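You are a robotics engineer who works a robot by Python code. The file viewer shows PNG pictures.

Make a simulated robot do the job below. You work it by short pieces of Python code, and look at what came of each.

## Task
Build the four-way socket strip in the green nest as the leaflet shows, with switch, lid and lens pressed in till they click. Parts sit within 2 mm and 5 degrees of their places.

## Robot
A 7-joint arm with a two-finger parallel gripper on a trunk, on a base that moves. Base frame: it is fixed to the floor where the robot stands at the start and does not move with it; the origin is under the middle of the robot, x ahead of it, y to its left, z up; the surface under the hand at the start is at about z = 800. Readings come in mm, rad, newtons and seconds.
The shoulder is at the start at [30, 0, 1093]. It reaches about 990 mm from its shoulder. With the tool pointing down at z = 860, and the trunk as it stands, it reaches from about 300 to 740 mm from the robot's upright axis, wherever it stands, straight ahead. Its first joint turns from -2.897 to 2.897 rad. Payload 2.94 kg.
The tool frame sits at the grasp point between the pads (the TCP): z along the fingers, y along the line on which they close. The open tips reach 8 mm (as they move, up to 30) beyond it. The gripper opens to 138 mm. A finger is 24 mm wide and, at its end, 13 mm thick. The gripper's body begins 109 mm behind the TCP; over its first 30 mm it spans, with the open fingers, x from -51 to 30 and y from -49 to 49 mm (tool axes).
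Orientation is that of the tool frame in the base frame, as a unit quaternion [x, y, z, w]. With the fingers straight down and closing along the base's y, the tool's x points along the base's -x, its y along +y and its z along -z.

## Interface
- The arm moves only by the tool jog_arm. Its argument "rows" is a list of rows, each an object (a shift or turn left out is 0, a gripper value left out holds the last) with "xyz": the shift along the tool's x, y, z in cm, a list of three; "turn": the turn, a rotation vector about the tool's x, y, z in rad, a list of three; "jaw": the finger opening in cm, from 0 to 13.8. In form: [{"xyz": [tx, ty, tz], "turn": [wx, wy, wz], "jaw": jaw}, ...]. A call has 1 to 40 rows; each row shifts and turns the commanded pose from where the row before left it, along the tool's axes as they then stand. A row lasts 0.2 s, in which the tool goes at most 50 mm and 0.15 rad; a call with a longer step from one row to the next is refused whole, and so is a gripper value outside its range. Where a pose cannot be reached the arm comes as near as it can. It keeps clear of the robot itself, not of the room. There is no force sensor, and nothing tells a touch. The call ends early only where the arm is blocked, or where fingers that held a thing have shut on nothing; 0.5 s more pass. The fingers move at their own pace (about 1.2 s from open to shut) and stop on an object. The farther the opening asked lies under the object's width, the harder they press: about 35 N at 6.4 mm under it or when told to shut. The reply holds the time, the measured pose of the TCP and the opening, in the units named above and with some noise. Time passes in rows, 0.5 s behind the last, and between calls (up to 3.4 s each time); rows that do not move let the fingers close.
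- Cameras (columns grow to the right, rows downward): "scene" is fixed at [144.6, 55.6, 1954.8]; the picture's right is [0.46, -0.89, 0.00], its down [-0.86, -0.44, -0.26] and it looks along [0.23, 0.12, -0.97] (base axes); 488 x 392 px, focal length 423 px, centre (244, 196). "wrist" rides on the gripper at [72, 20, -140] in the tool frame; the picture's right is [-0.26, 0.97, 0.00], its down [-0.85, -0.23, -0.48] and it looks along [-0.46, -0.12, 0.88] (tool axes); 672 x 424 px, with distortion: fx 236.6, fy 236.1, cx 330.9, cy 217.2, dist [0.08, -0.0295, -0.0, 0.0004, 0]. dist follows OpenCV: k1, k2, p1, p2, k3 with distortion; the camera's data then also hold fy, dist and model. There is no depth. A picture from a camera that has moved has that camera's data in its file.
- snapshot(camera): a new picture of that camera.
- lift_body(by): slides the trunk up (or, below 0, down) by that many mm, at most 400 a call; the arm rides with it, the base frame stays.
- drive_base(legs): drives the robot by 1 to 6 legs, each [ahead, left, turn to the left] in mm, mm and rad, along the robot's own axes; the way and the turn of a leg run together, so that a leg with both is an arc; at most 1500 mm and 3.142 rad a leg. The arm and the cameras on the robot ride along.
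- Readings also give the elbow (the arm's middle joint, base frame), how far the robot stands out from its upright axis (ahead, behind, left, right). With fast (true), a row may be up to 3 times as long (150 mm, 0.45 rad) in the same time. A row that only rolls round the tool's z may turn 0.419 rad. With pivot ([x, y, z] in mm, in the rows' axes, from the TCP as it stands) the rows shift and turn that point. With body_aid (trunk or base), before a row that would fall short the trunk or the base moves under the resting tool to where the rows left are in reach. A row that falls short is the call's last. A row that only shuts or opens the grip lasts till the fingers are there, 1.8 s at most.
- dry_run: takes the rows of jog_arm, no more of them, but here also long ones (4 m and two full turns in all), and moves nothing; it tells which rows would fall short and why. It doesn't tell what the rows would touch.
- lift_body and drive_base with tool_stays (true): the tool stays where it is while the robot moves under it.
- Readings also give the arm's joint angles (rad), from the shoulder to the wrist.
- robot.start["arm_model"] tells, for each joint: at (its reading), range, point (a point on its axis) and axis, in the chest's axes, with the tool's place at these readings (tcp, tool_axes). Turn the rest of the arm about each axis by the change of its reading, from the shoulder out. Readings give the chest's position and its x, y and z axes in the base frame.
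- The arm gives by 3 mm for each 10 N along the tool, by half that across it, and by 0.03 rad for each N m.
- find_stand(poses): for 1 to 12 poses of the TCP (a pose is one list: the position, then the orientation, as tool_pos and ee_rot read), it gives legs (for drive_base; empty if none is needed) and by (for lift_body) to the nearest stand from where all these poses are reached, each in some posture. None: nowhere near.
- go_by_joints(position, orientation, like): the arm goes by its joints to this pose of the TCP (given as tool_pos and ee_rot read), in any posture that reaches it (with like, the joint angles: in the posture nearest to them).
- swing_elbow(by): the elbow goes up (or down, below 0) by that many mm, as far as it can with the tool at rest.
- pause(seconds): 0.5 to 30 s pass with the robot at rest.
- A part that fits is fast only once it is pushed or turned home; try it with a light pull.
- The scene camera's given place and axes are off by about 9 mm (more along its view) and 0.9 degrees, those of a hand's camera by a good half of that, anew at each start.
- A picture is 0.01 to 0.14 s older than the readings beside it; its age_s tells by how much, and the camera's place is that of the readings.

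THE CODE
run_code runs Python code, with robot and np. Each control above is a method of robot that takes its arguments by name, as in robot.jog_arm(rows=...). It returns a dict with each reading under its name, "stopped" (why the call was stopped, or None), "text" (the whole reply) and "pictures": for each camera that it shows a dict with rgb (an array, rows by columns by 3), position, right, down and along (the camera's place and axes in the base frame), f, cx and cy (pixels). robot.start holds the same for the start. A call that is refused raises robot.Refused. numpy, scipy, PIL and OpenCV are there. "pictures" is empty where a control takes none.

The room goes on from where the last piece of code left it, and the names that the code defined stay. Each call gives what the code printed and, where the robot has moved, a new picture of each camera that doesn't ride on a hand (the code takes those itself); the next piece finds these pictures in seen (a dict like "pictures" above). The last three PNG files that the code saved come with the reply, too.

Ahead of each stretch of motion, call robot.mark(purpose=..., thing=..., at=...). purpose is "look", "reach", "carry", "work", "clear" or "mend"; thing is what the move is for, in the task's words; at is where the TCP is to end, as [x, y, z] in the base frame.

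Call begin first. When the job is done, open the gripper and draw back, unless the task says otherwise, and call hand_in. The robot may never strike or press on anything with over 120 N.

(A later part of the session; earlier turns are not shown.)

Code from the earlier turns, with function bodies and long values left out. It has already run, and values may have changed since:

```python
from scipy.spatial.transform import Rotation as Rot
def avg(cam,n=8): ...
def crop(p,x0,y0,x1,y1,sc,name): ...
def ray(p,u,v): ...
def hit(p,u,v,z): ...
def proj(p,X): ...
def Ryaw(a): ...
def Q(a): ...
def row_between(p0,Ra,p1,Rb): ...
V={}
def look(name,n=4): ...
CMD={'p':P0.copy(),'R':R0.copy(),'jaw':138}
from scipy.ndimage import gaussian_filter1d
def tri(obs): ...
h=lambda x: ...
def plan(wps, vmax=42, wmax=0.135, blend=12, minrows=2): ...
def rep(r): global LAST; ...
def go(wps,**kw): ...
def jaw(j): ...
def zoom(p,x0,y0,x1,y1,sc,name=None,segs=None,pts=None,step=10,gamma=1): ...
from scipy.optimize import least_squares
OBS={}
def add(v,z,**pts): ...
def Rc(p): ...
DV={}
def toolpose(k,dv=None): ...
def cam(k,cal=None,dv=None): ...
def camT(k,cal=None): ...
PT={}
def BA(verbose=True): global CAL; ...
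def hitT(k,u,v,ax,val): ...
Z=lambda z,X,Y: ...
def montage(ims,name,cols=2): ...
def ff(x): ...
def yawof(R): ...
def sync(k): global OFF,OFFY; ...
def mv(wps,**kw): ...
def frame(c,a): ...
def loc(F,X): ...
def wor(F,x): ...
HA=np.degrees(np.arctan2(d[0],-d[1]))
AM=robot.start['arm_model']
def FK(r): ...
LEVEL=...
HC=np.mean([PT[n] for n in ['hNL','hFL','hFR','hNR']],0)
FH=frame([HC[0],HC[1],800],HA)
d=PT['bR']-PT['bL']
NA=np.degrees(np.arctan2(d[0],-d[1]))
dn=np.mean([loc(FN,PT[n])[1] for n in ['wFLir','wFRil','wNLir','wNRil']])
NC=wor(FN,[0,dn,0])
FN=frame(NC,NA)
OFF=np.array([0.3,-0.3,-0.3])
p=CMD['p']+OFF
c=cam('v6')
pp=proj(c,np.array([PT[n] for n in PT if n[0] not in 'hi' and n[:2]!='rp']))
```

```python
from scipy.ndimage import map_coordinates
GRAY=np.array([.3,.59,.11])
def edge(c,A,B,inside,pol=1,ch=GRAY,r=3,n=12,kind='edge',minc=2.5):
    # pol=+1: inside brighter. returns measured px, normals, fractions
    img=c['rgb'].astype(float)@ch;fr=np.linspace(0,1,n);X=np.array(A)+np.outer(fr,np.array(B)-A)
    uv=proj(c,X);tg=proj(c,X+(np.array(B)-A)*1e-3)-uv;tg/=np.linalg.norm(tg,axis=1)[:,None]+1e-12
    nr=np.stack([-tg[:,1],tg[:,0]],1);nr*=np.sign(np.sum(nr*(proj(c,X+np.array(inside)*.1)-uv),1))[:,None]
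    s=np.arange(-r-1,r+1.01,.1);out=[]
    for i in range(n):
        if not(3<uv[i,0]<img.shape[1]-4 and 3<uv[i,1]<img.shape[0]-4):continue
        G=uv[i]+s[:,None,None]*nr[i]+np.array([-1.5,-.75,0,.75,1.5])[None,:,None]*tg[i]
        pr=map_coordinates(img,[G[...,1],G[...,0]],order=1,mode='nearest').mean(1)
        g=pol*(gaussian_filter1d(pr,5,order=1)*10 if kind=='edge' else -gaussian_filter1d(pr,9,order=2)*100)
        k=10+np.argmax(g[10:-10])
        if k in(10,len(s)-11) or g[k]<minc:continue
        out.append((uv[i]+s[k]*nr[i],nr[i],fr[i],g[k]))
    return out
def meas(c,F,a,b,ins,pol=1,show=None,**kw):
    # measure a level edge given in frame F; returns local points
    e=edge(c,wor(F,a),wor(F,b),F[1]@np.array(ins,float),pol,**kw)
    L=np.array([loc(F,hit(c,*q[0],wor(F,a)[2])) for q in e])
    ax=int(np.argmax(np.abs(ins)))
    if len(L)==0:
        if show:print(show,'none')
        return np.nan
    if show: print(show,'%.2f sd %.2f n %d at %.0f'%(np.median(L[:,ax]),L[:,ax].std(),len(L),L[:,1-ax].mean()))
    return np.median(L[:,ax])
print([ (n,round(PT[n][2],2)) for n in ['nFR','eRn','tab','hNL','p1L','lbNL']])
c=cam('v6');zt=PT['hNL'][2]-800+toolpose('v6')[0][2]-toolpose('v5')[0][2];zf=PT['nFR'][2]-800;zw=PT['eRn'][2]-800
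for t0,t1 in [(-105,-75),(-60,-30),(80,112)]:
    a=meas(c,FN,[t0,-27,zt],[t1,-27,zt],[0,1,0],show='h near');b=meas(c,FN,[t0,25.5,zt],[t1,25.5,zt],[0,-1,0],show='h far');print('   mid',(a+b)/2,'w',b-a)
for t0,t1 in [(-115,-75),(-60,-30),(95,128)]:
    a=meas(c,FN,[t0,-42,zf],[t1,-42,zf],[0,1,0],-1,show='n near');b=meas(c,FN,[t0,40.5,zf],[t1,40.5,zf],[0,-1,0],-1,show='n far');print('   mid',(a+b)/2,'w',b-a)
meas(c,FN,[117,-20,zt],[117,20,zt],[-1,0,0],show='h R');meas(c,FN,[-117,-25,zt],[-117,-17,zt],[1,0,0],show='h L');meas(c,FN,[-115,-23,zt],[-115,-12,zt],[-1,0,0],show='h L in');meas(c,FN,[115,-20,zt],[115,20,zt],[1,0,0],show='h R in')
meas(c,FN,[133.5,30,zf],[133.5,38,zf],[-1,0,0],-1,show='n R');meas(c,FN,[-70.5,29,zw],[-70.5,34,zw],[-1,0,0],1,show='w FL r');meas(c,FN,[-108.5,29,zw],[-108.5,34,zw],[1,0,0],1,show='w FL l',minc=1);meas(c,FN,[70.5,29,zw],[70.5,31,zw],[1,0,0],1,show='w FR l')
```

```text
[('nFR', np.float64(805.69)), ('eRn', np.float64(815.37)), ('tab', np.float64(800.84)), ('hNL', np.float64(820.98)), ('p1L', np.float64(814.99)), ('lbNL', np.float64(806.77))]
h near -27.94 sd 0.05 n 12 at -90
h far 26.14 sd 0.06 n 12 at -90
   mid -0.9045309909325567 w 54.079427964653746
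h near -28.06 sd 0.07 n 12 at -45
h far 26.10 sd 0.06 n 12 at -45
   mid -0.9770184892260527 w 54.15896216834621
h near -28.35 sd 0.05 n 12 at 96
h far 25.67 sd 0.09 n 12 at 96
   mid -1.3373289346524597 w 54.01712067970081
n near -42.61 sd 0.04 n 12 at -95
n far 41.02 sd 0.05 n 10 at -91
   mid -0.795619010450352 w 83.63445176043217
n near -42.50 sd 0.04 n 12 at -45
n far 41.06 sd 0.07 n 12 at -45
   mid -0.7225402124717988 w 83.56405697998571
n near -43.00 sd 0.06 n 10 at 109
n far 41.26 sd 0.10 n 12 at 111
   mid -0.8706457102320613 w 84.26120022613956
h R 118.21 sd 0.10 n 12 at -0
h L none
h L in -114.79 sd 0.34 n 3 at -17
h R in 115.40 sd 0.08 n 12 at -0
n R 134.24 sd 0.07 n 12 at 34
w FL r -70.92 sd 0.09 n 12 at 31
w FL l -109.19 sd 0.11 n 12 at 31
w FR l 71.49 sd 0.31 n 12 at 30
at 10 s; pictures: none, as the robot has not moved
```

```python
def rel(d,dyaw=0,j=None,F=None,**kw):
    F=F or FN
    return go([(CMD['p']+F[1]@np.array(d,float),Rot.from_rotvec([0,0,np.radians(dyaw)]).as_matrix()@CMD['R'],j)],**kw)
rel([-0.2,0.3,-17.3],0.1,vmax=8)
look('v7');sync('v7')
def hn(k,zt):
    c=cam(k)
    for t0,t1 in [(-95,-75),(-60,-30),(80,112)]:
        a=meas(c,FN,[t0,-27.5,zt],[t1,-27.5,zt],[0,1,0]);b=meas(c,FN,[t0,26.5,zt],[t1,26.5,zt],[0,-1,0]);print('housing t',t0,'mid %.2f w %.2f'%((a+b)/2,b-a))
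    for t0,t1 in [(-100,-75),(-60,-30),(115,128)]:
        a=meas(c,FN,[t0,-42.5,zf],[t1,-42.5,zf],[0,1,0],-1);b=meas(c,FN,[t0,41.5,zf],[t1,41.5,zf],[0,-1,0],-1);print('nest t',t0,'mid %.2f w %.2f'%((a+b)/2,b-a),a,b)
    meas(c,FN,[118,-20,zt],[118,20,zt],[-1,0,0],show='h R');meas(c,FN,[-115,-23,zt],[-115,-12,zt],[-1,0,0],show='h L in');meas(c,FN,[115,-20,zt],[115,20,zt],[1,0,0],show='h R in');meas(c,FN,[133.5,35,zf],[133.5,39,zf],[-1,0,0],-1,show='n R')
hn('v7',26)
zoom(V['v7'],150,0,520,345,4,'a.png',step=20)
```

```text
t 11.4 stopped None pos [389.1, -22.0, 844.1] err [0.19 0.52 4.1 ] roterr(deg) [-0.48 -0.07 -0.27] w 53.8 chest [80.3, -125.6, 1093.2] q [-0.305, 0.291, 0.063, 2.473, -0.079, 0.38, 1.719]
v7 tool [389.15 -22.77 843.74] yaw 16.56 off [ 0.24 -0.26  3.74] rot off [-0.48 -0.12 -0.22]
housing t -95 mid -0.25 w 55.40
housing t -60 mid -0.30 w 55.35
housing t 80 mid -0.48 w 55.20
nest t -100 mid 0.21 w 83.74 -41.65853704750707 42.08081785614081
nest t -60 mid 0.23 w 83.67 -41.60930960237608 42.06499839133066
nest t 115 mid 0.29 w 83.80 -41.61251842729367 42.182921310316246
h R 121.95 sd 0.06 n 8 at 0
h L in -115.28 sd 0.50 n 11 at -17
h R in 118.89 sd 0.03 n 5 at 3
n R 134.08 sd 0.04 n 12 at 37
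at 11 s; pictures: scene, a.png
```

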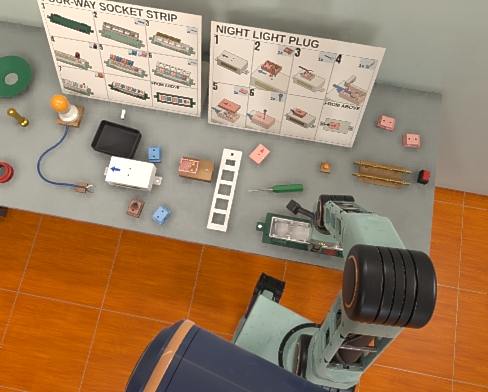

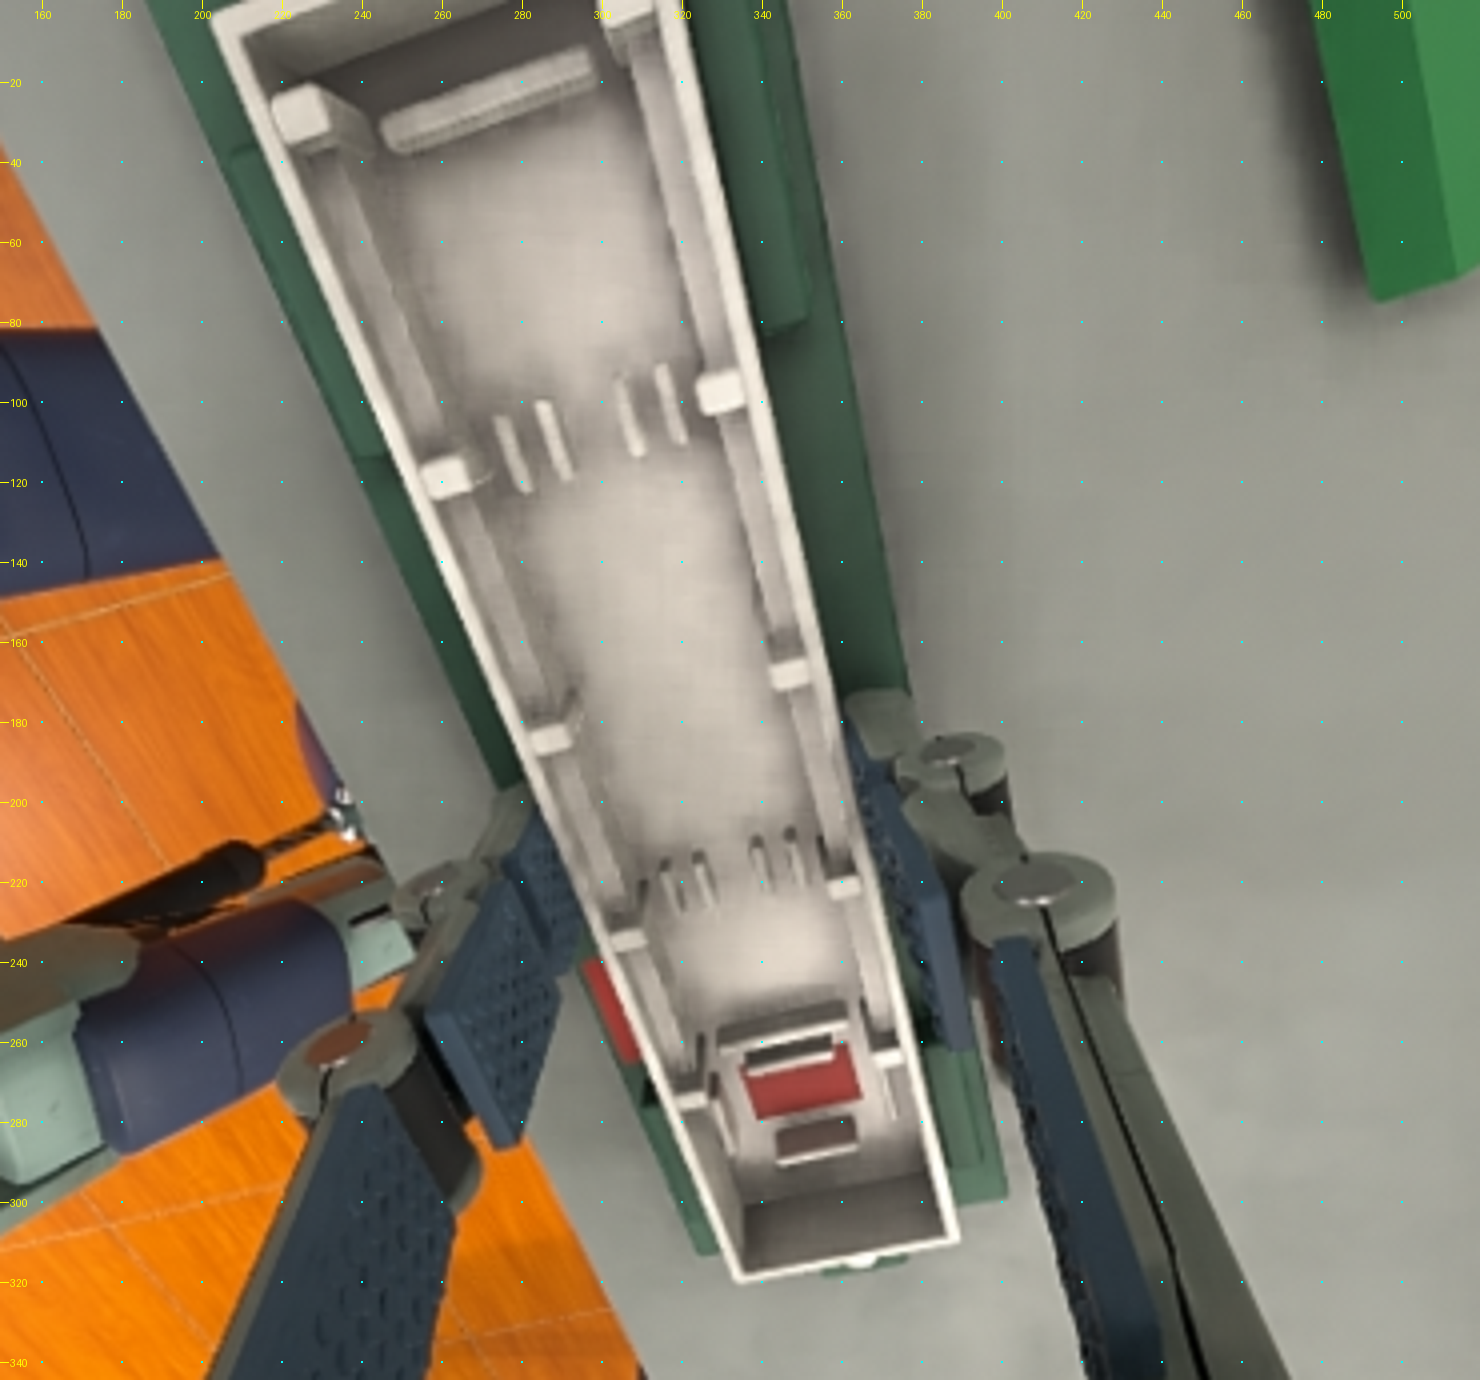

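```python
def run(rows_pre,wps,**kw):
    # rows_pre: list of ('d',world shift) or ('j',jaw) done first, then a flowing path, all in one call
    rows=[];save=dict(CMD)
    for k,v in rows_pre:
        if k=='d': rows.append({'xyz':list(CMD['R'].T@np.array(v,float)/10)});CMD['p']=CMD['p']+v
        else: rows.append({'jaw':v/10});CMD['jaw']=v
    r2,p,R,j,pts=plan(wps,**kw);rows+=r2
    d=robot.dry_run(rows=rows)
    if 'every row is in reach' not in d['text'] or len(rows)>40: CMD.update(save);print(len(rows),d['text']);raise RuntimeError('reach')
    r=robot.jog_arm(rows=rows);CMD.update(p=p,R=R,jaw=j);rep(r)
    if r['stopped']: raise RuntimeError('stopped')
S1C=(PT['s1L']+PT['s1R'])/2;S2C=np.mean([PT['s2h%d'%i] for i in range(1,5)],0);print(S1C,S2C)
p=CMD['p'].copy()
robot.mark(purpose='clear',thing='socket strip housing',at=[float(p[0]),float(p[1]),843.])
r=robot.jog_arm(rows=[{'xyz':[0,0,-0.3]},{'jaw':6.4}]);CMD['p']=CMD['p']+[0,0,3];CMD['jaw']=64;rep(r)
look('v8');sync('v8');hn('v8',29)
robot.mark(purpose='reach',thing='first brass contact strip',at=[float(S1C[0]),float(S1C[1]),840.])
go([([p[0],p[1],876],None,64),([S1C[0],S1C[1],876],16.7,16),([S1C[0],S1C[1],858],16.7,16)],vmax=38,blend=8)
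look('v9');sync('v9')
c=cam('v9');pp=proj(c,np.array([PT[n] for n in PT if n[0] not in 'hi' and n[:2]!='rp']))
zoom(V['v9'],0,0,672,424,2.3,'a.png',pts=pp,step=40)
zoom(V['v9'],260,80,460,340,5,'b.png',pts=pp,step=20)
```

```text
[ 619.74 -120.94  815.3 ] [ 653.07 -111.38  815.31]
t 12.1 stopped None pos [388.5, -23.2, 842.9] err [-0.41 -0.68 -0.1 ] roterr(deg) [-0.25  0.04 -0.2 ] w 64.1 chest [80.9, -125.6, 1092.8] q [-0.288, 0.293, 0.073, 2.473, -0.066, 0.379, 1.7]
v8 tool [389.61 -21.66 841.84] yaw 16.60 off [ 0.7   0.85 -1.16] rot off [-0.11  0.04 -0.18]
housing t -95 mid 0.79 w 54.00
housing t -60 mid 0.79 w 53.99
housing t 80 mid 0.72 w 53.80
nest t -100 mid 0.81 w 83.38 -40.874277196583435 42.50404256784044
nest t -60 mid 0.89 w 83.36 -40.78918453647702 42.56637844848201
nest t 115 mid 1.10 w 83.49 -40.64340016777585 42.84624273893043
h R 116.21 sd 0.54 n 12 at 0
h L in -115.55 sd 0.22 n 12 at -17
h R in 113.31 sd 0.11 n 12 at 0
n R 131.92 sd 0.07 n 12 at 37
t 14.8 stopped None pos [620.9, -121.7, 856.6] err [ 1.16 -0.76 -1.4 ] roterr(deg) [-0.16 -0.02 -0.12] w 15.8 chest [80.8, -125.6, 1093.0] q [0.031, 0.648, 0.052, 1.737, -0.049, 0.759, 1.328]
v9 tool [ 620.31 -123.07  856.1 ] yaw 16.66 off [ 0.57 -2.13 -1.9 ] rot off [-0.16  0.12 -0.04]
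at 15 s; pictures: scene, a.png, b.png
```

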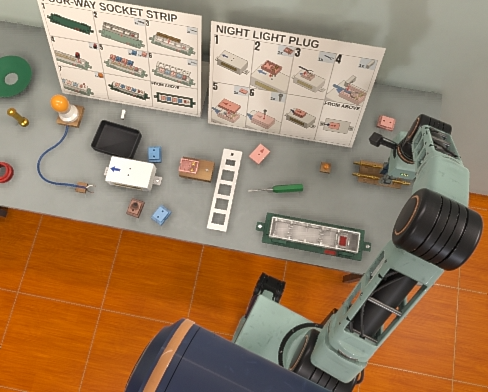

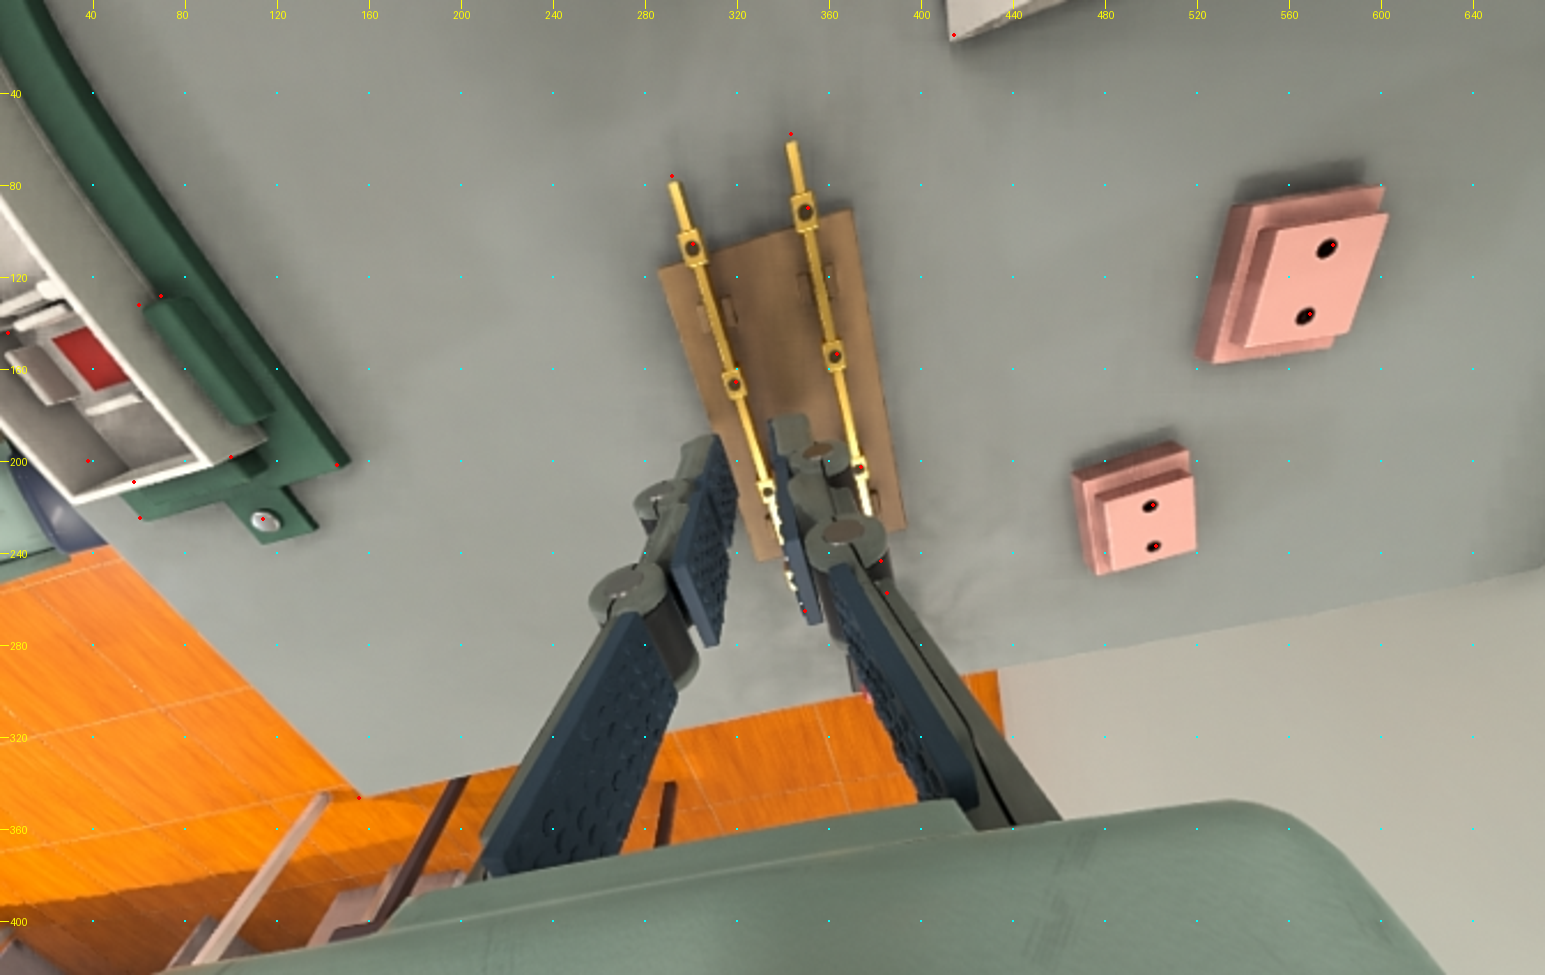

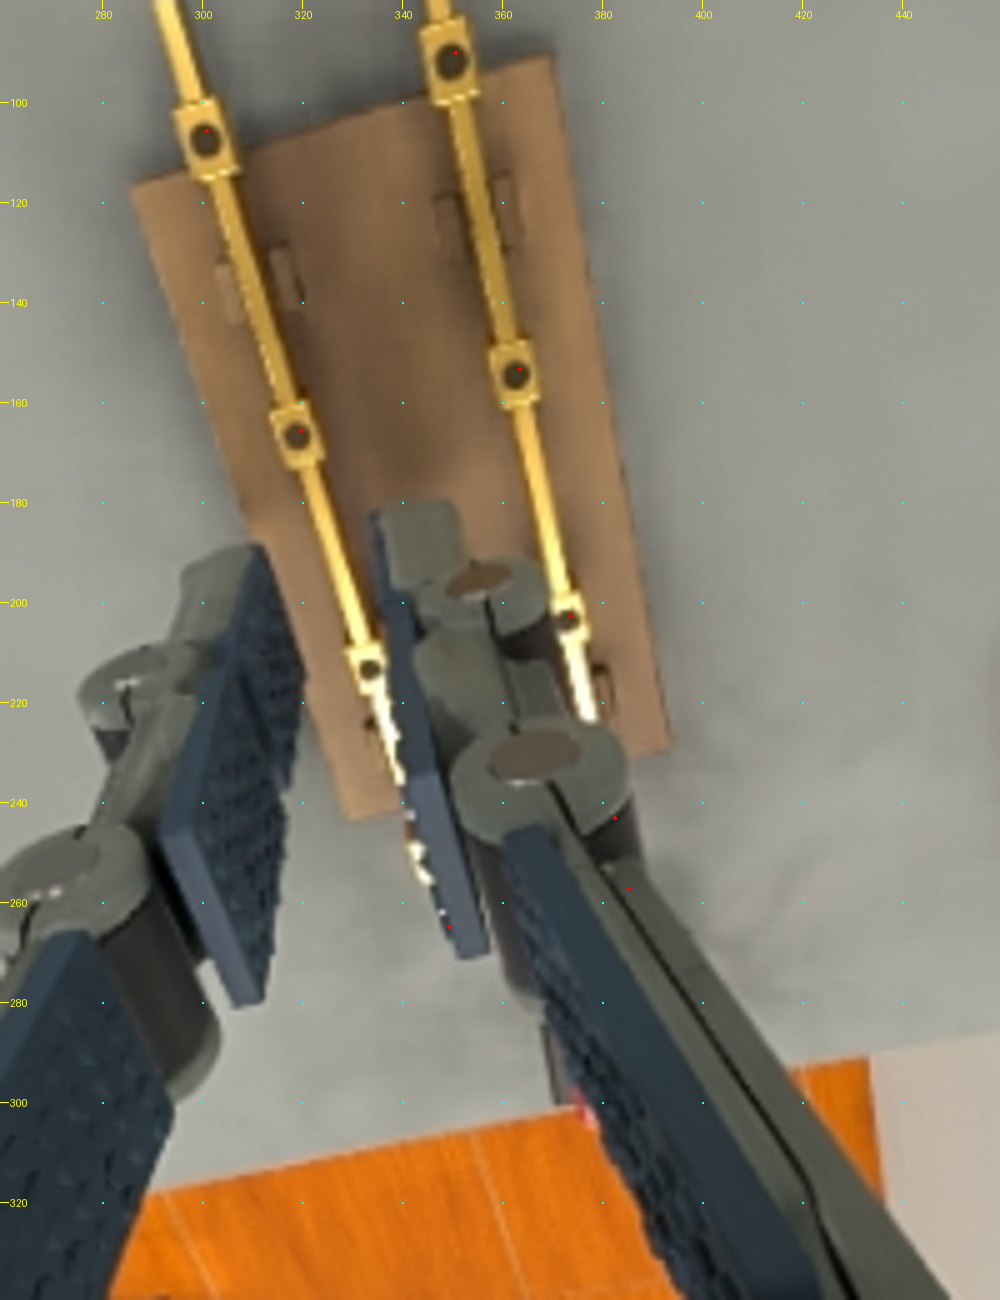

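```python
caps={'v1':[(117,318),(561,221)],'v2':[(205,270),(443,216)],'v4':[(214,267),(432,217)],'v6':[(234,261),(409,220)],'v9':[(270,252),(366,230)]}
ims=[];org={}
for s in (0,1):
  for k in caps:
    u,v=caps[k][s];org[k,s]=(u-19,v-19);ims.append(zoom(V[k],u-19,v-19,u+19,v+19,8,gamma=.7))
montage(ims,'a.png',5)
zoom(V['v9'],0,70,160,250,7,'b.png',gamma=1.1)
zoom(V['v5'],375,95,505,330,5.5,'c.png')
```

```text
at 15 s; pictures: a.png, b.png, c.png
```

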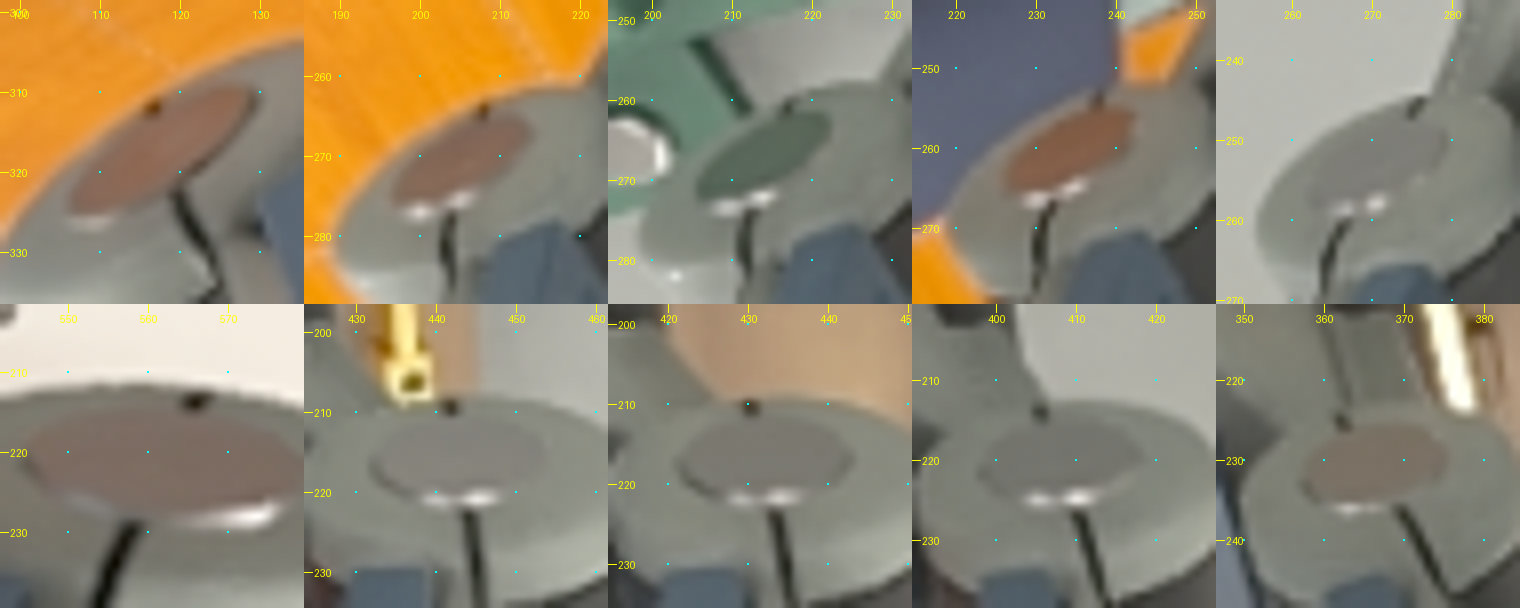

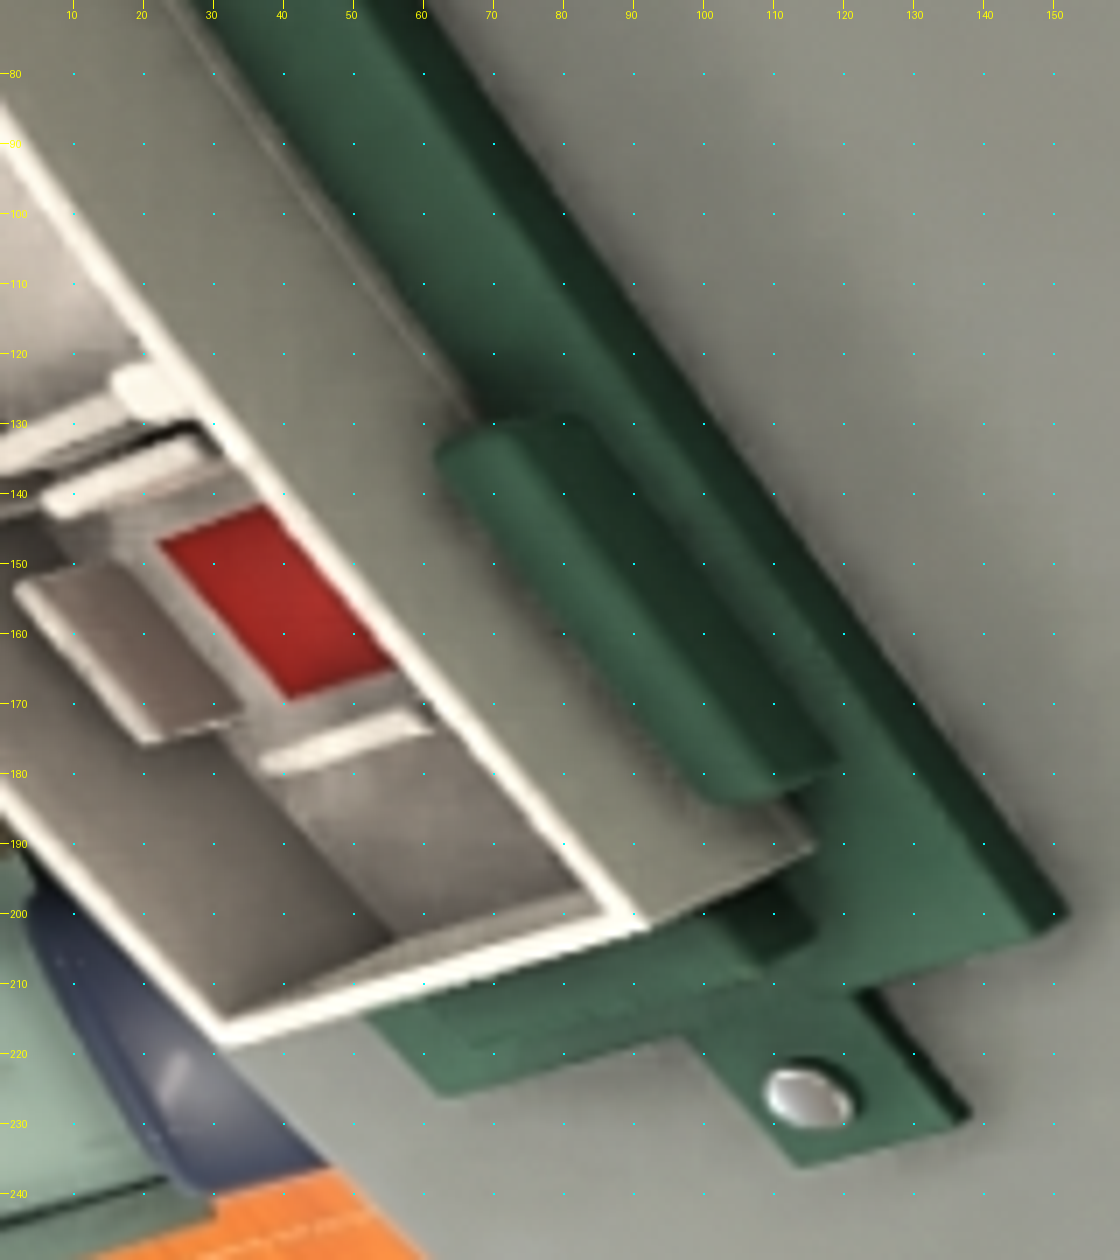

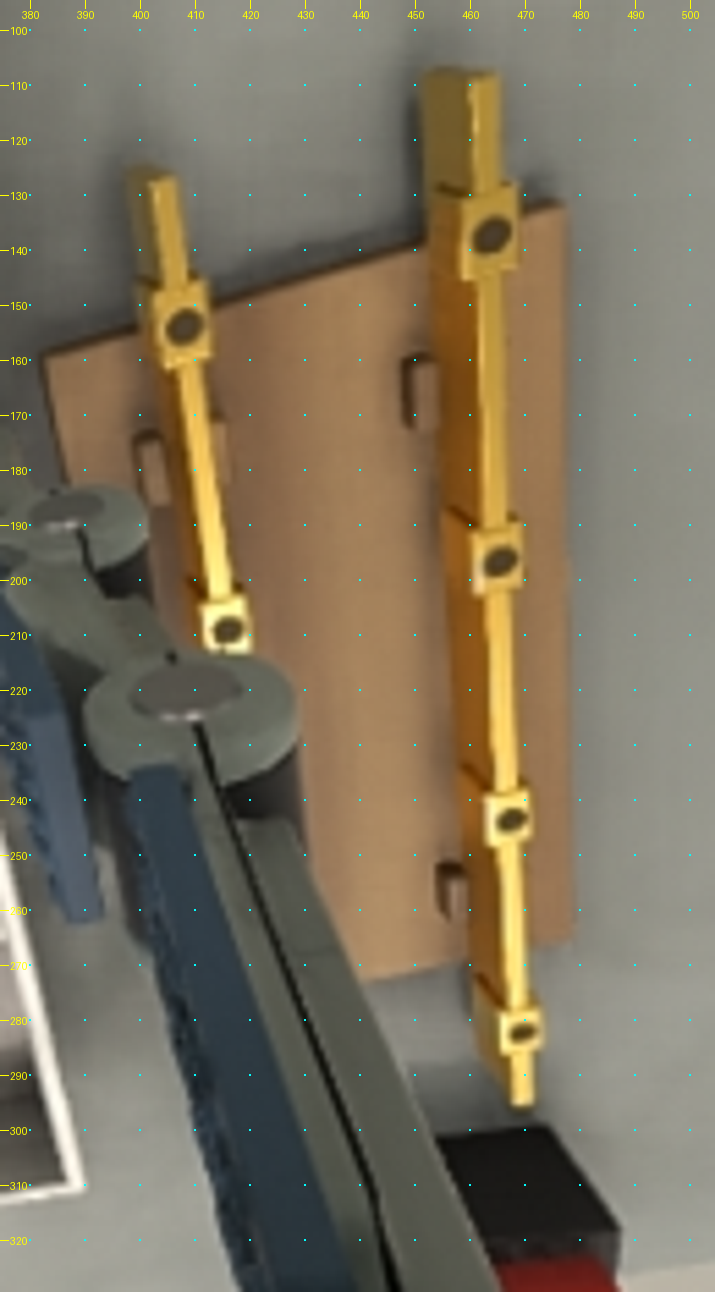

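```python
cc={('v1',0):(160,151),('v2',0):(158,157),('v4',0):(155,154),('v6',0):(157,150),('v9',0):(162,160),('v1',1):(168,156),('v2',1):(156,153),('v4',1):(159,149),('v6',1):(149,151),('v9',1):(161,159)}
ws={'v1':138,'v2':80.2,'v4':71.7,'v6':53.8,'v9':15.8};ks=list(ws)
def fc(x):
    r=[]
    for (k,s),XY in cc.items():
        r+=list(proj(camT(k),[x[0],x[2]+(2*s-1)*(ws[k]/2+x[1]),x[3+ks.index(k)]])[0]-Z((*org[k,s],8),*XY))
    return r
s=least_squares(fc,[14,15,0,-50,-40,-40,-40,-40]);print(s.x,s.fun, 'rel',s.x[3:]-s.x[3]+8)
add('v9',(260,80,5),s1h1=(205,139),s1h2=(297,436),s1h3=(370,669),s2h1=(451,61),s2h2=(516,374),s2h3=(568,619))
def dot(k,uv,r=4,pol=-1,ch=GRAY):
    img=V[k]['rgb'].astype(float)@ch;u,v=uv
    for it in range(4):
        g=np.arange(-r,r+.01,.25);X,Y=np.meshgrid(g,g);a=pol*map_coordinates(img,[v+Y,u+X],order=1);m=X*X+Y*Y<=r*r
        ring=m&(X*X+Y*Y>(r-.8)**2);th=(np.median(a[ring])+a[m].max())/2;w=np.clip(a-th,0,(a[m].max()-th)*.5)*m
        u+=(w*X).sum()/w.sum();v+=(w*Y).sum()/w.sum()
    return np.array([u,v])
c=cam('v9')
for n in ['p1L','p1R','p2L','p2R']: OBS['v9',n]=dot('v9',proj(c,PT[n])[0]+[-1,1],8)
add('v9',(0,70,7),nFR=(1037,935),nNR=(441,1100),bR=(808,1098),nFRb=(1072,912))
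add('v9',(0,0,2.3),tab=(360,798),leaf=(950,41))
add('v4',(150,0,4),nFRb=(341,966));add('v3',(95,120,4.5),nFRb=(703,423))
LEVEL[6]=['s1h1','s1h2','s1h3','s1h4','s2h1','s2h2','s2h3','s2h4']
for key in [k for k in OBS if k[1] in('s1L','s2L','s1R','s2R') and k[0] in('v0','v1')]: del OBS[key]
for key in [k for k in OBS if k[1][0] in 'h' or k[1][:2] in('if','ig')]: del OBS[key]
for n in ['hNL','hFL','hFR','hNR','s1R','s2R']: PT.pop(n,None)
for key in [k for k in OBS if k[1] in ('s1R','s2R','s1L','s2L')]: del OBS[key]
BA(False);print(DV)
for n in ['nFR','nFRb','nNR','bR','bL','tab','iN1','s1h1','s1h2','s1h3','s2h1','s2h2','s2h3','s2h4','p1L','p1R','p2L','p2R','isLn','lbNL']:print(n,PT[n])
def height(c,top,bot,ztop):
    X=hit(c,*top,ztop);s=least_squares(lambda h:proj(c,X-[0,0,h[0]])[0]-bot,[5.]);return round(s.x[0],2),np.round(s.fun,2),loc(FN,X)
c=cam('v9');z=(0,70,7);zr=PT['iN1'][2]+8
print('rim-outer bottom',height(c,Z(z,652,929),Z(z,818,847),zr))
print('rim-floor',height(c,Z(z,226,1022),Z(z,396,943),zr))
print('plate',height(c,Z(z,1037,935),Z(z,1072,912),PT['nFR'][2]))
print('pocket wall',height(c,Z(z,163,740),Z(z,245,711),zr-10))
c=cam('v5');z=(375,95,5.5)
print('strip',height(c,Z(z,472,77),Z(z,423,69),PT['s2h1'][2]-.5))
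print('block',height(c,Z(z,461,196),Z(z,432,186),PT['s2h1'][2]),height(c,Z(z,483,793),Z(z,456,769),PT['s2h1'][2]))
print('strip R',height(c,Z(z,513,1106),Z(z,483,1060),PT['s2h1'][2]-.5))
```

```text
[ 12.65  14.92   0.14 -68.11 -49.28 -48.43 -46.29 -47.47] [-0.05  0.01  0.    0.27  0.58  0.43 -0.31 -0.19 -0.05  0.15 -0.06  0.02
  0.25 -0.57 -0.54  0.38  0.6  -0.35 -0.39 -0.09] rel [ 8.   26.83 27.68 29.82 28.65]
CAL [-1.91  2.37  2.3  -2.65 -1.33  5.28] sd [0.42 0.15 0.3  1.15 1.15 1.96] rms 0.5379635131322495
{'v0': array([-0.08, -0.18,  0.06, -0.33,  0.32,  0.3 ]), 'v1': array([ 0.19, -0.1 ,  0.31,  0.27, -0.27,  0.37]), 'v2': array([-0.07, -0.38, -0.1 ,  0.22, -0.47,  1.07]), 'v3': array([ 0.  , -0.09, -0.61,  0.46,  0.86, -0.25]), 'v4': array([ 0.03, -0.02, -0.14, -0.84, -0.45, -0.62]), 'v5': array([-0.04,  0.07, -0.14, -0.33, -0.05, -0.11]), 'v9': array([-0.03,  0.92,  0.62,  0.32, -0.29, -1.48])}
nFR [ 467.52 -139.51  805.27]
nFRb [ 467.6  -139.88  799.06]
nNR [ 387.81 -163.68  805.32]
bR [ 431.05 -163.93  803.89]
bL [346.68 118.19 803.9 ]
tab [ 408.96 -341.49  800.73]
iN1 [511.39 -38.57 819.87]
s1h1 [601.72 -60.66 816.11]
s1h2 [ 613.91 -100.94  816.16]
s1h3 [ 625.93 -141.05  816.14]
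s2h1 [634.46 -50.99 816.15]
s2h2 [646.53 -91.1  816.14]
s2h3 [ 658.46 -131.16  816.12]
s2h4 [ 670.47 -171.43  816.14]
p1L [784.53 -60.09 815.23]
p1R [787.55 -78.9  815.24]
p2L [ 765.59 -145.36  815.22]
p2R [ 773.01 -162.86  815.22]
isLn [506.91   2.38 809.23]
lbNL [565.42  38.75 806.51]
rim-outer bottom (np.float64(22.2), array([0.15, 0.31]), array([118.05,  25.64,  27.87]))
rim-floor (np.float64(19.08), array([0.16, 0.37]), array([115.19, -25.75,  27.87]))
plate (np.float64(6.48), array([0.09, 0.14]), array([134.3 ,  41.94,   5.27]))
pocket wall (np.float64(8.59), array([0.13, 0.42]), array([ 87.53, -19.11,  17.87]))
strip (np.float64(11.83), array([-0.01,  0.06]), array([ 79.67, 225.71,  15.65]))
block (np.float64(7.2), array([-0.03,  0.1 ]), array([ 91.66, 224.07,  16.15])) (np.float64(7.01), array([ 0.55, -0.49]), array([175.3 , 223.72,  16.15]))
strip R (np.float64(9.91), array([-0.16,  0.11]), array([239.68, 225.45,  15.65]))
at 15 s; pictures: none, as the robot has not moved
```

```python
z=(260,80,5)
for XY,x in [((262,547),11.6),((308,678),-11.6),((371,514),11.6)]: print(hitT('v9',*Z(z,*XY),0,x))
sync('v9')
def tipz(w): return 30.15-62+np.sqrt(62**2-(w/2-21.7)**2)
d=PT['s1h3']-PT['s1h1'];A1=np.degrees(np.arctan2(d[0],-d[1]));S1C=(PT['s1h2']+PT['s1h3'])/2;FS1=frame([S1C[0],S1C[1],800],A1)
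d=PT['s2h4']-PT['s2h1'];A2=np.degrees(np.arctan2(d[0],-d[1]));S2C=(PT['s2h2']+PT['s2h3'])/2;FS2=frame([S2C[0],S2C[1],800],A2)
print(S1C,A1,S2C,A2,loc(FS1,toolpose('v9')[0]))
YEL=np.array([.5,.5,-1])
for k in ['v2','v3','v4','v9']:
  c=cam(k)
  for F in (FS1,FS2):
    print(k,'end',[round(meas(c,F,[-80,-.3,zz],[-80,.3,zz],[1,0,0],n=3),2) for zz in (14,15,16)],'far side',[round(meas(c,F,[-56,1.5,zz],[-30,1.5,zz],[0,-1,0]),2) for zz in (14,15,16)],'near',meas(c,F,[-56,-1.5,15],[-30,-1.5,15],[0,1,0],r=1.5))
montage([zoom(V['v8'],255,80,345,135,8,gamma=1.8),zoom(V['v8'],295,195,385,250,8,gamma=1.8),zoom(V['v6'],255,80,345,135,8,gamma=1.8),zoom(V['v4'],295,195,385,250,8,gamma=2.2),zoom(V['v8'],225,0,315,55,8,gamma=1.4),zoom(V['v8'],305,240,395,295,8,gamma=1.4)],'a.png')
```

```text
[11.6  -8.07 26.11]
[-11.6   -7.97  26.83]
[11.6   8.64 27.85]
v9 tool [ 620.28 -122.16  856.72] yaw 16.57 off [ 0.54 -1.21 -1.28] rot off [-0.14  0.1  -0.13]
[ 619.92 -120.99  816.15] 16.75951562596042 [ 652.5  -111.13  816.13] 16.648374462041772 [ 1.22  0.01 56.72]
v2 end [np.float64(-79.57), np.float64(-79.79), np.float64(-80.0)] far side [np.float64(1.83), np.float64(1.55), np.float64(1.33)] near -1.2745966336962766
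v2 end [np.float64(-79.26), np.float64(-79.48), np.float64(-79.79)] far side [np.float64(1.82), np.float64(1.5), np.float64(1.18)] near -1.338972570615275
v3 end [np.float64(-79.55), np.float64(-79.7), np.float64(-79.93)] far side [np.float64(1.75), np.float64(1.58), np.float64(1.38)] near -1.1756513114432878
v3 end [np.float64(-79.27), np.float64(-79.42), np.float64(-79.57)] far side [np.float64(1.89), np.float64(1.5), np.float64(1.15)] near -1.3408712420591782
v4 end [np.float64(-79.57), np.float64(-79.76), np.float64(-80.0)] far side [np.float64(1.76), np.float64(1.53), np.float64(1.31)] near -1.1039783623992079
v4 end [np.float64(-79.24), np.float64(-79.42), np.float64(-79.65)] far side [np.float64(1.84), np.float64(1.38), np.float64(0.95)] near -1.2822543856154556
v9 end [np.float64(-79.73), np.float64(-79.68), np.float64(-79.63)] far side [np.float64(1.32), np.float64(1.43), np.float64(1.57)] near -1.5000000000042748
v9 end [np.float64(-79.69), np.float64(-79.64), np.float64(-79.59)] far side [np.float64(1.43), np.float64(1.36), np.float64(1.29)] near -1.6711210729103239
at 15 s; pictures: a.png
```

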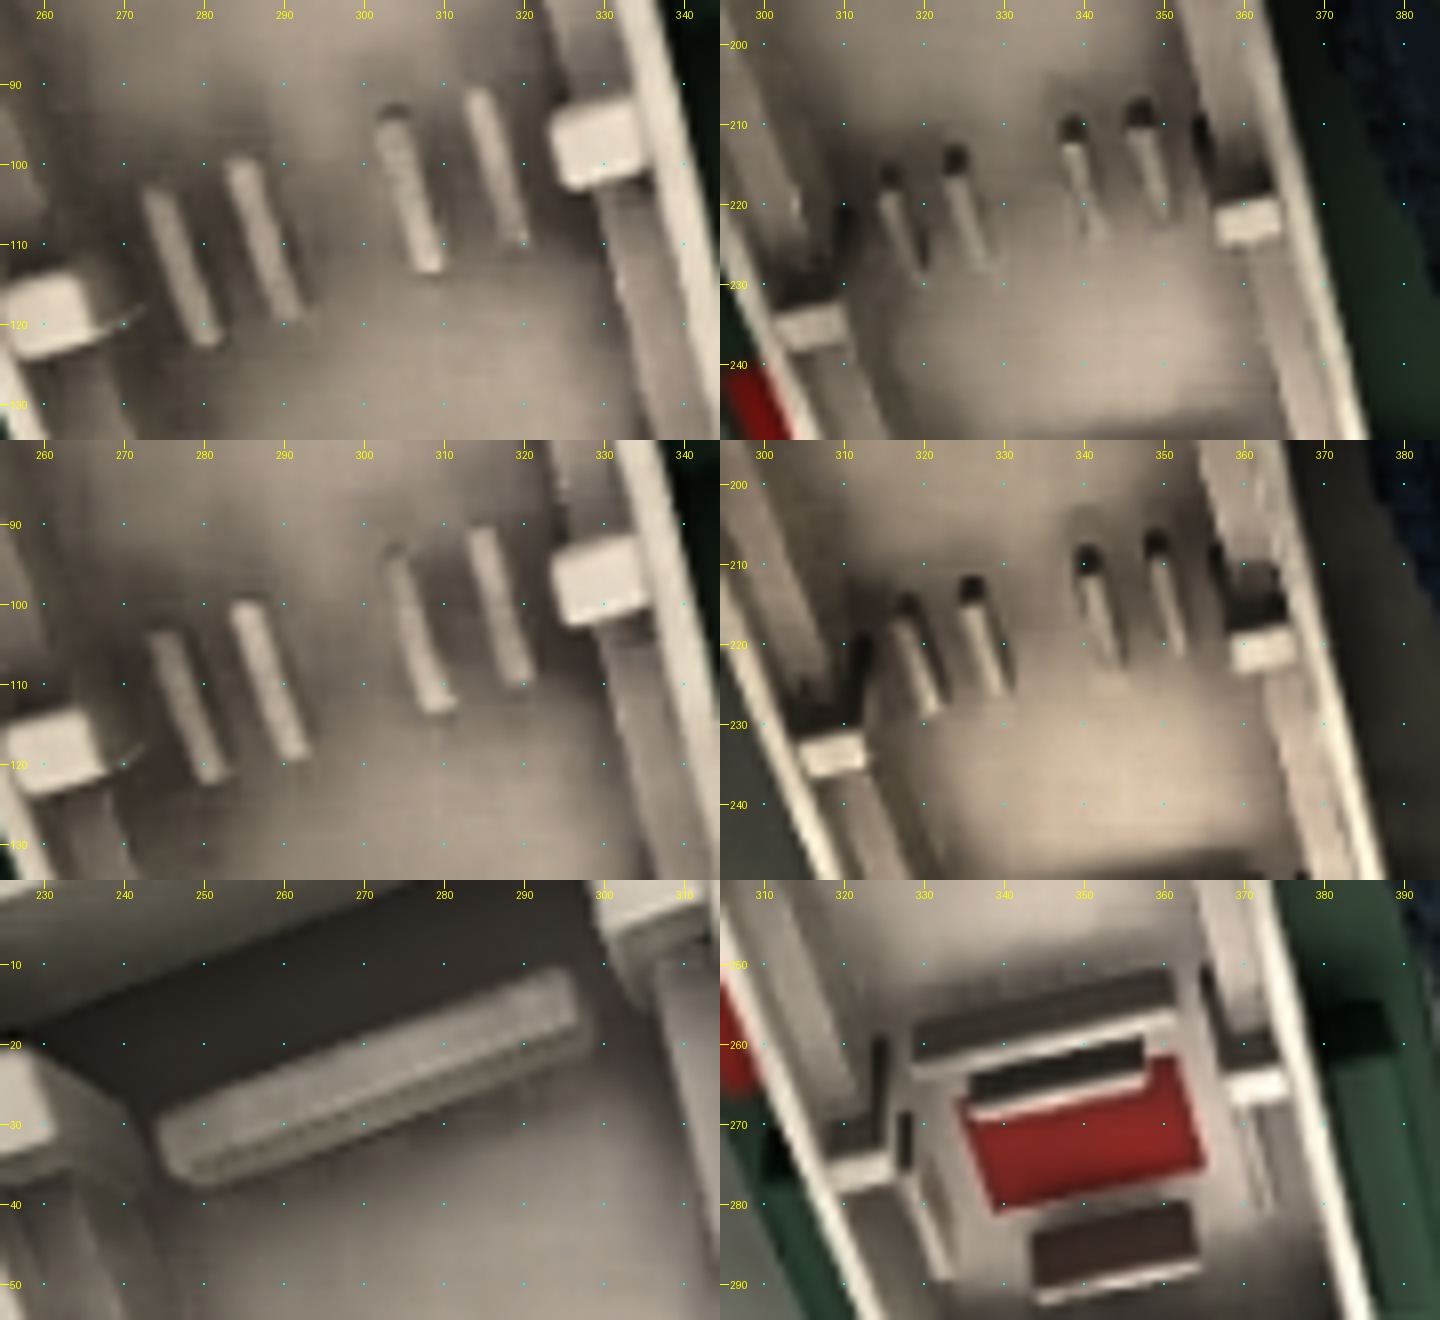

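```python
rel([-1.2,0,-19.2],0.15,F=FS1,vmax=10)
def locate(k,names,r=4,verbose=True):
    # refine this view's pose from dark dots with known places
    for it in range(2):
        c=cam(k);uv=np.array([dot(k,proj(c,PT[n])[0],r if n[0]=='s' else 8) for n in names]);X=np.array([PT[n] for n in names])
        s=least_squares(lambda d:np.r_[(proj(cam(k,None,d),X)-uv).ravel()/.15,d/np.array([.7,.7,.7,1.5,1.5,1.5])],np.zeros(6),loss='soft_l1',f_scale=2);DV[k]=s.x
    if verbose:print('dv',s.x,'res',s.fun[:-6]*.15)
look('v10');locate('v10',['s1h1','s1h2','s2h1','s2h2','p1L','p1R','p2L','p2R'],5);sync('v10');print(loc(FS1,toolpose('v10')[0]))
c=cam('v10');pp=proj(c,np.array([PT[n] for n in PT if n[0] in 'sp']))
zoom(V['v10'],260,50,460,310,5,'b.png',pts=pp,step=20)
```

```text
t 16.0 stopped None pos [619.7, -122.4, 838.9] err [ 0.31 -2.6   0.1 ] roterr(deg) [-0.16 -0.02 -0.27] w 15.8 chest [80.9, -125.6, 1093.0] q [0.026, 0.681, 0.049, 1.744, -0.051, 0.719, 1.33]
dv [-1.17  0.53  0.53 -0.14  0.84 -1.3 ] res [-0.01 -0.16 -0.94  0.26  0.11  0.12  0.16 -0.25  0.   -0.04 -0.05  0.14
 -0.07 -0.04  0.14 -0.04]
v10 tool [ 619.77 -121.54  838.92] yaw 16.55 off [ 0.38 -1.74  0.12] rot off [-0.08  0.13 -0.3 ]
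[ 0.48 -0.3  38.92]
at 16 s; pictures: scene, b.png
```

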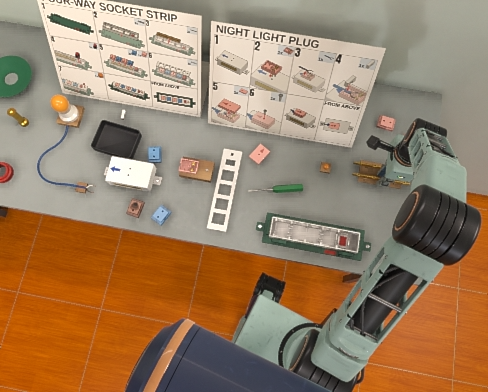

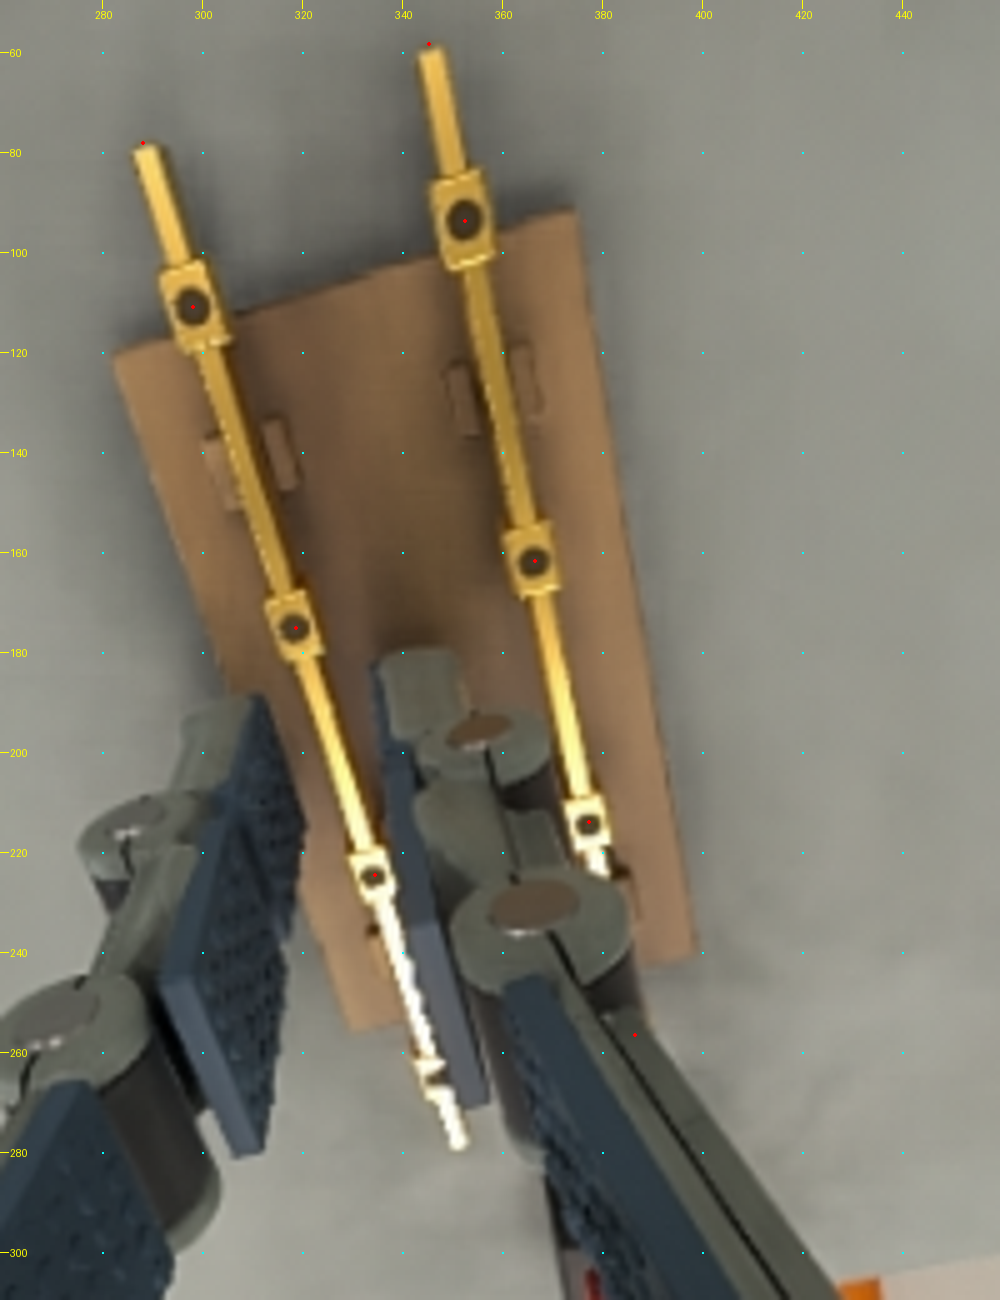

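```python
def rows_(items,F=None):
    F=F or FN;rows=[]
    for it in items:
        r={}
        if 'd' in it: v=F[1]@np.array(it['d'],float);r['xyz']=list(CMD['R'].T@v/10);CMD['p']=CMD['p']+v
        if 'r' in it:
            w=F[1]@np.radians(it['r']);r['turn']=list(CMD['R'].T@w);CMD['R']=Rot.from_rotvec(w).as_matrix()@CMD['R']
        if 'j' in it: r['jaw']=it['j']/10;CMD['jaw']=it['j']
        rows.append(r or {'xyz':[0,0,0]})
    r=robot.jog_arm(rows=rows);rep(r);return r
rows_([{'d':[0,0.3,-1.5]},{'j':0}],FS1)
look('v11');locate('v11',['s2h1','s2h2','p1L','p1R','p2L','p2R'],5);sync('v11');print(loc(FS1,toolpose('v11')[0]))
c=cam('v11');pp=proj(c,np.array([PT[n] for n in PT if n[0] in 'sp']))
montage([zoom(V['v11'],270,60,400,310,5,pts=pp,step=20),zoom(V['v11'],295,160,360,260,12,gamma=.7)],'b.png')
```

```text
t 16.9 stopped None pos [620.0, -122.3, 838.0] err [ 0.32 -2.59  0.7 ] roterr(deg) [-0.16 -0.02 -0.27] w 3.0 chest [80.9, -125.6, 1093.0] q [0.026, 0.682, 0.049, 1.745, -0.051, 0.716, 1.332]
dv [ 0.15 -0.66 -0.35 -0.19 -0.51 -1.78] res [-0.04  0.08  0.09 -0.19  0.04 -0.06 -0.05  0.11 -0.07  0.01  0.04  0.05]
v11 tool [ 619.63 -121.41  836.89] yaw 16.55 off [-0.05 -1.7  -0.41] rot off [-0.11  0.06 -0.3 ]
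[ 0.31 -0.4  36.89]
at 17 s; pictures: scene, b.png
```

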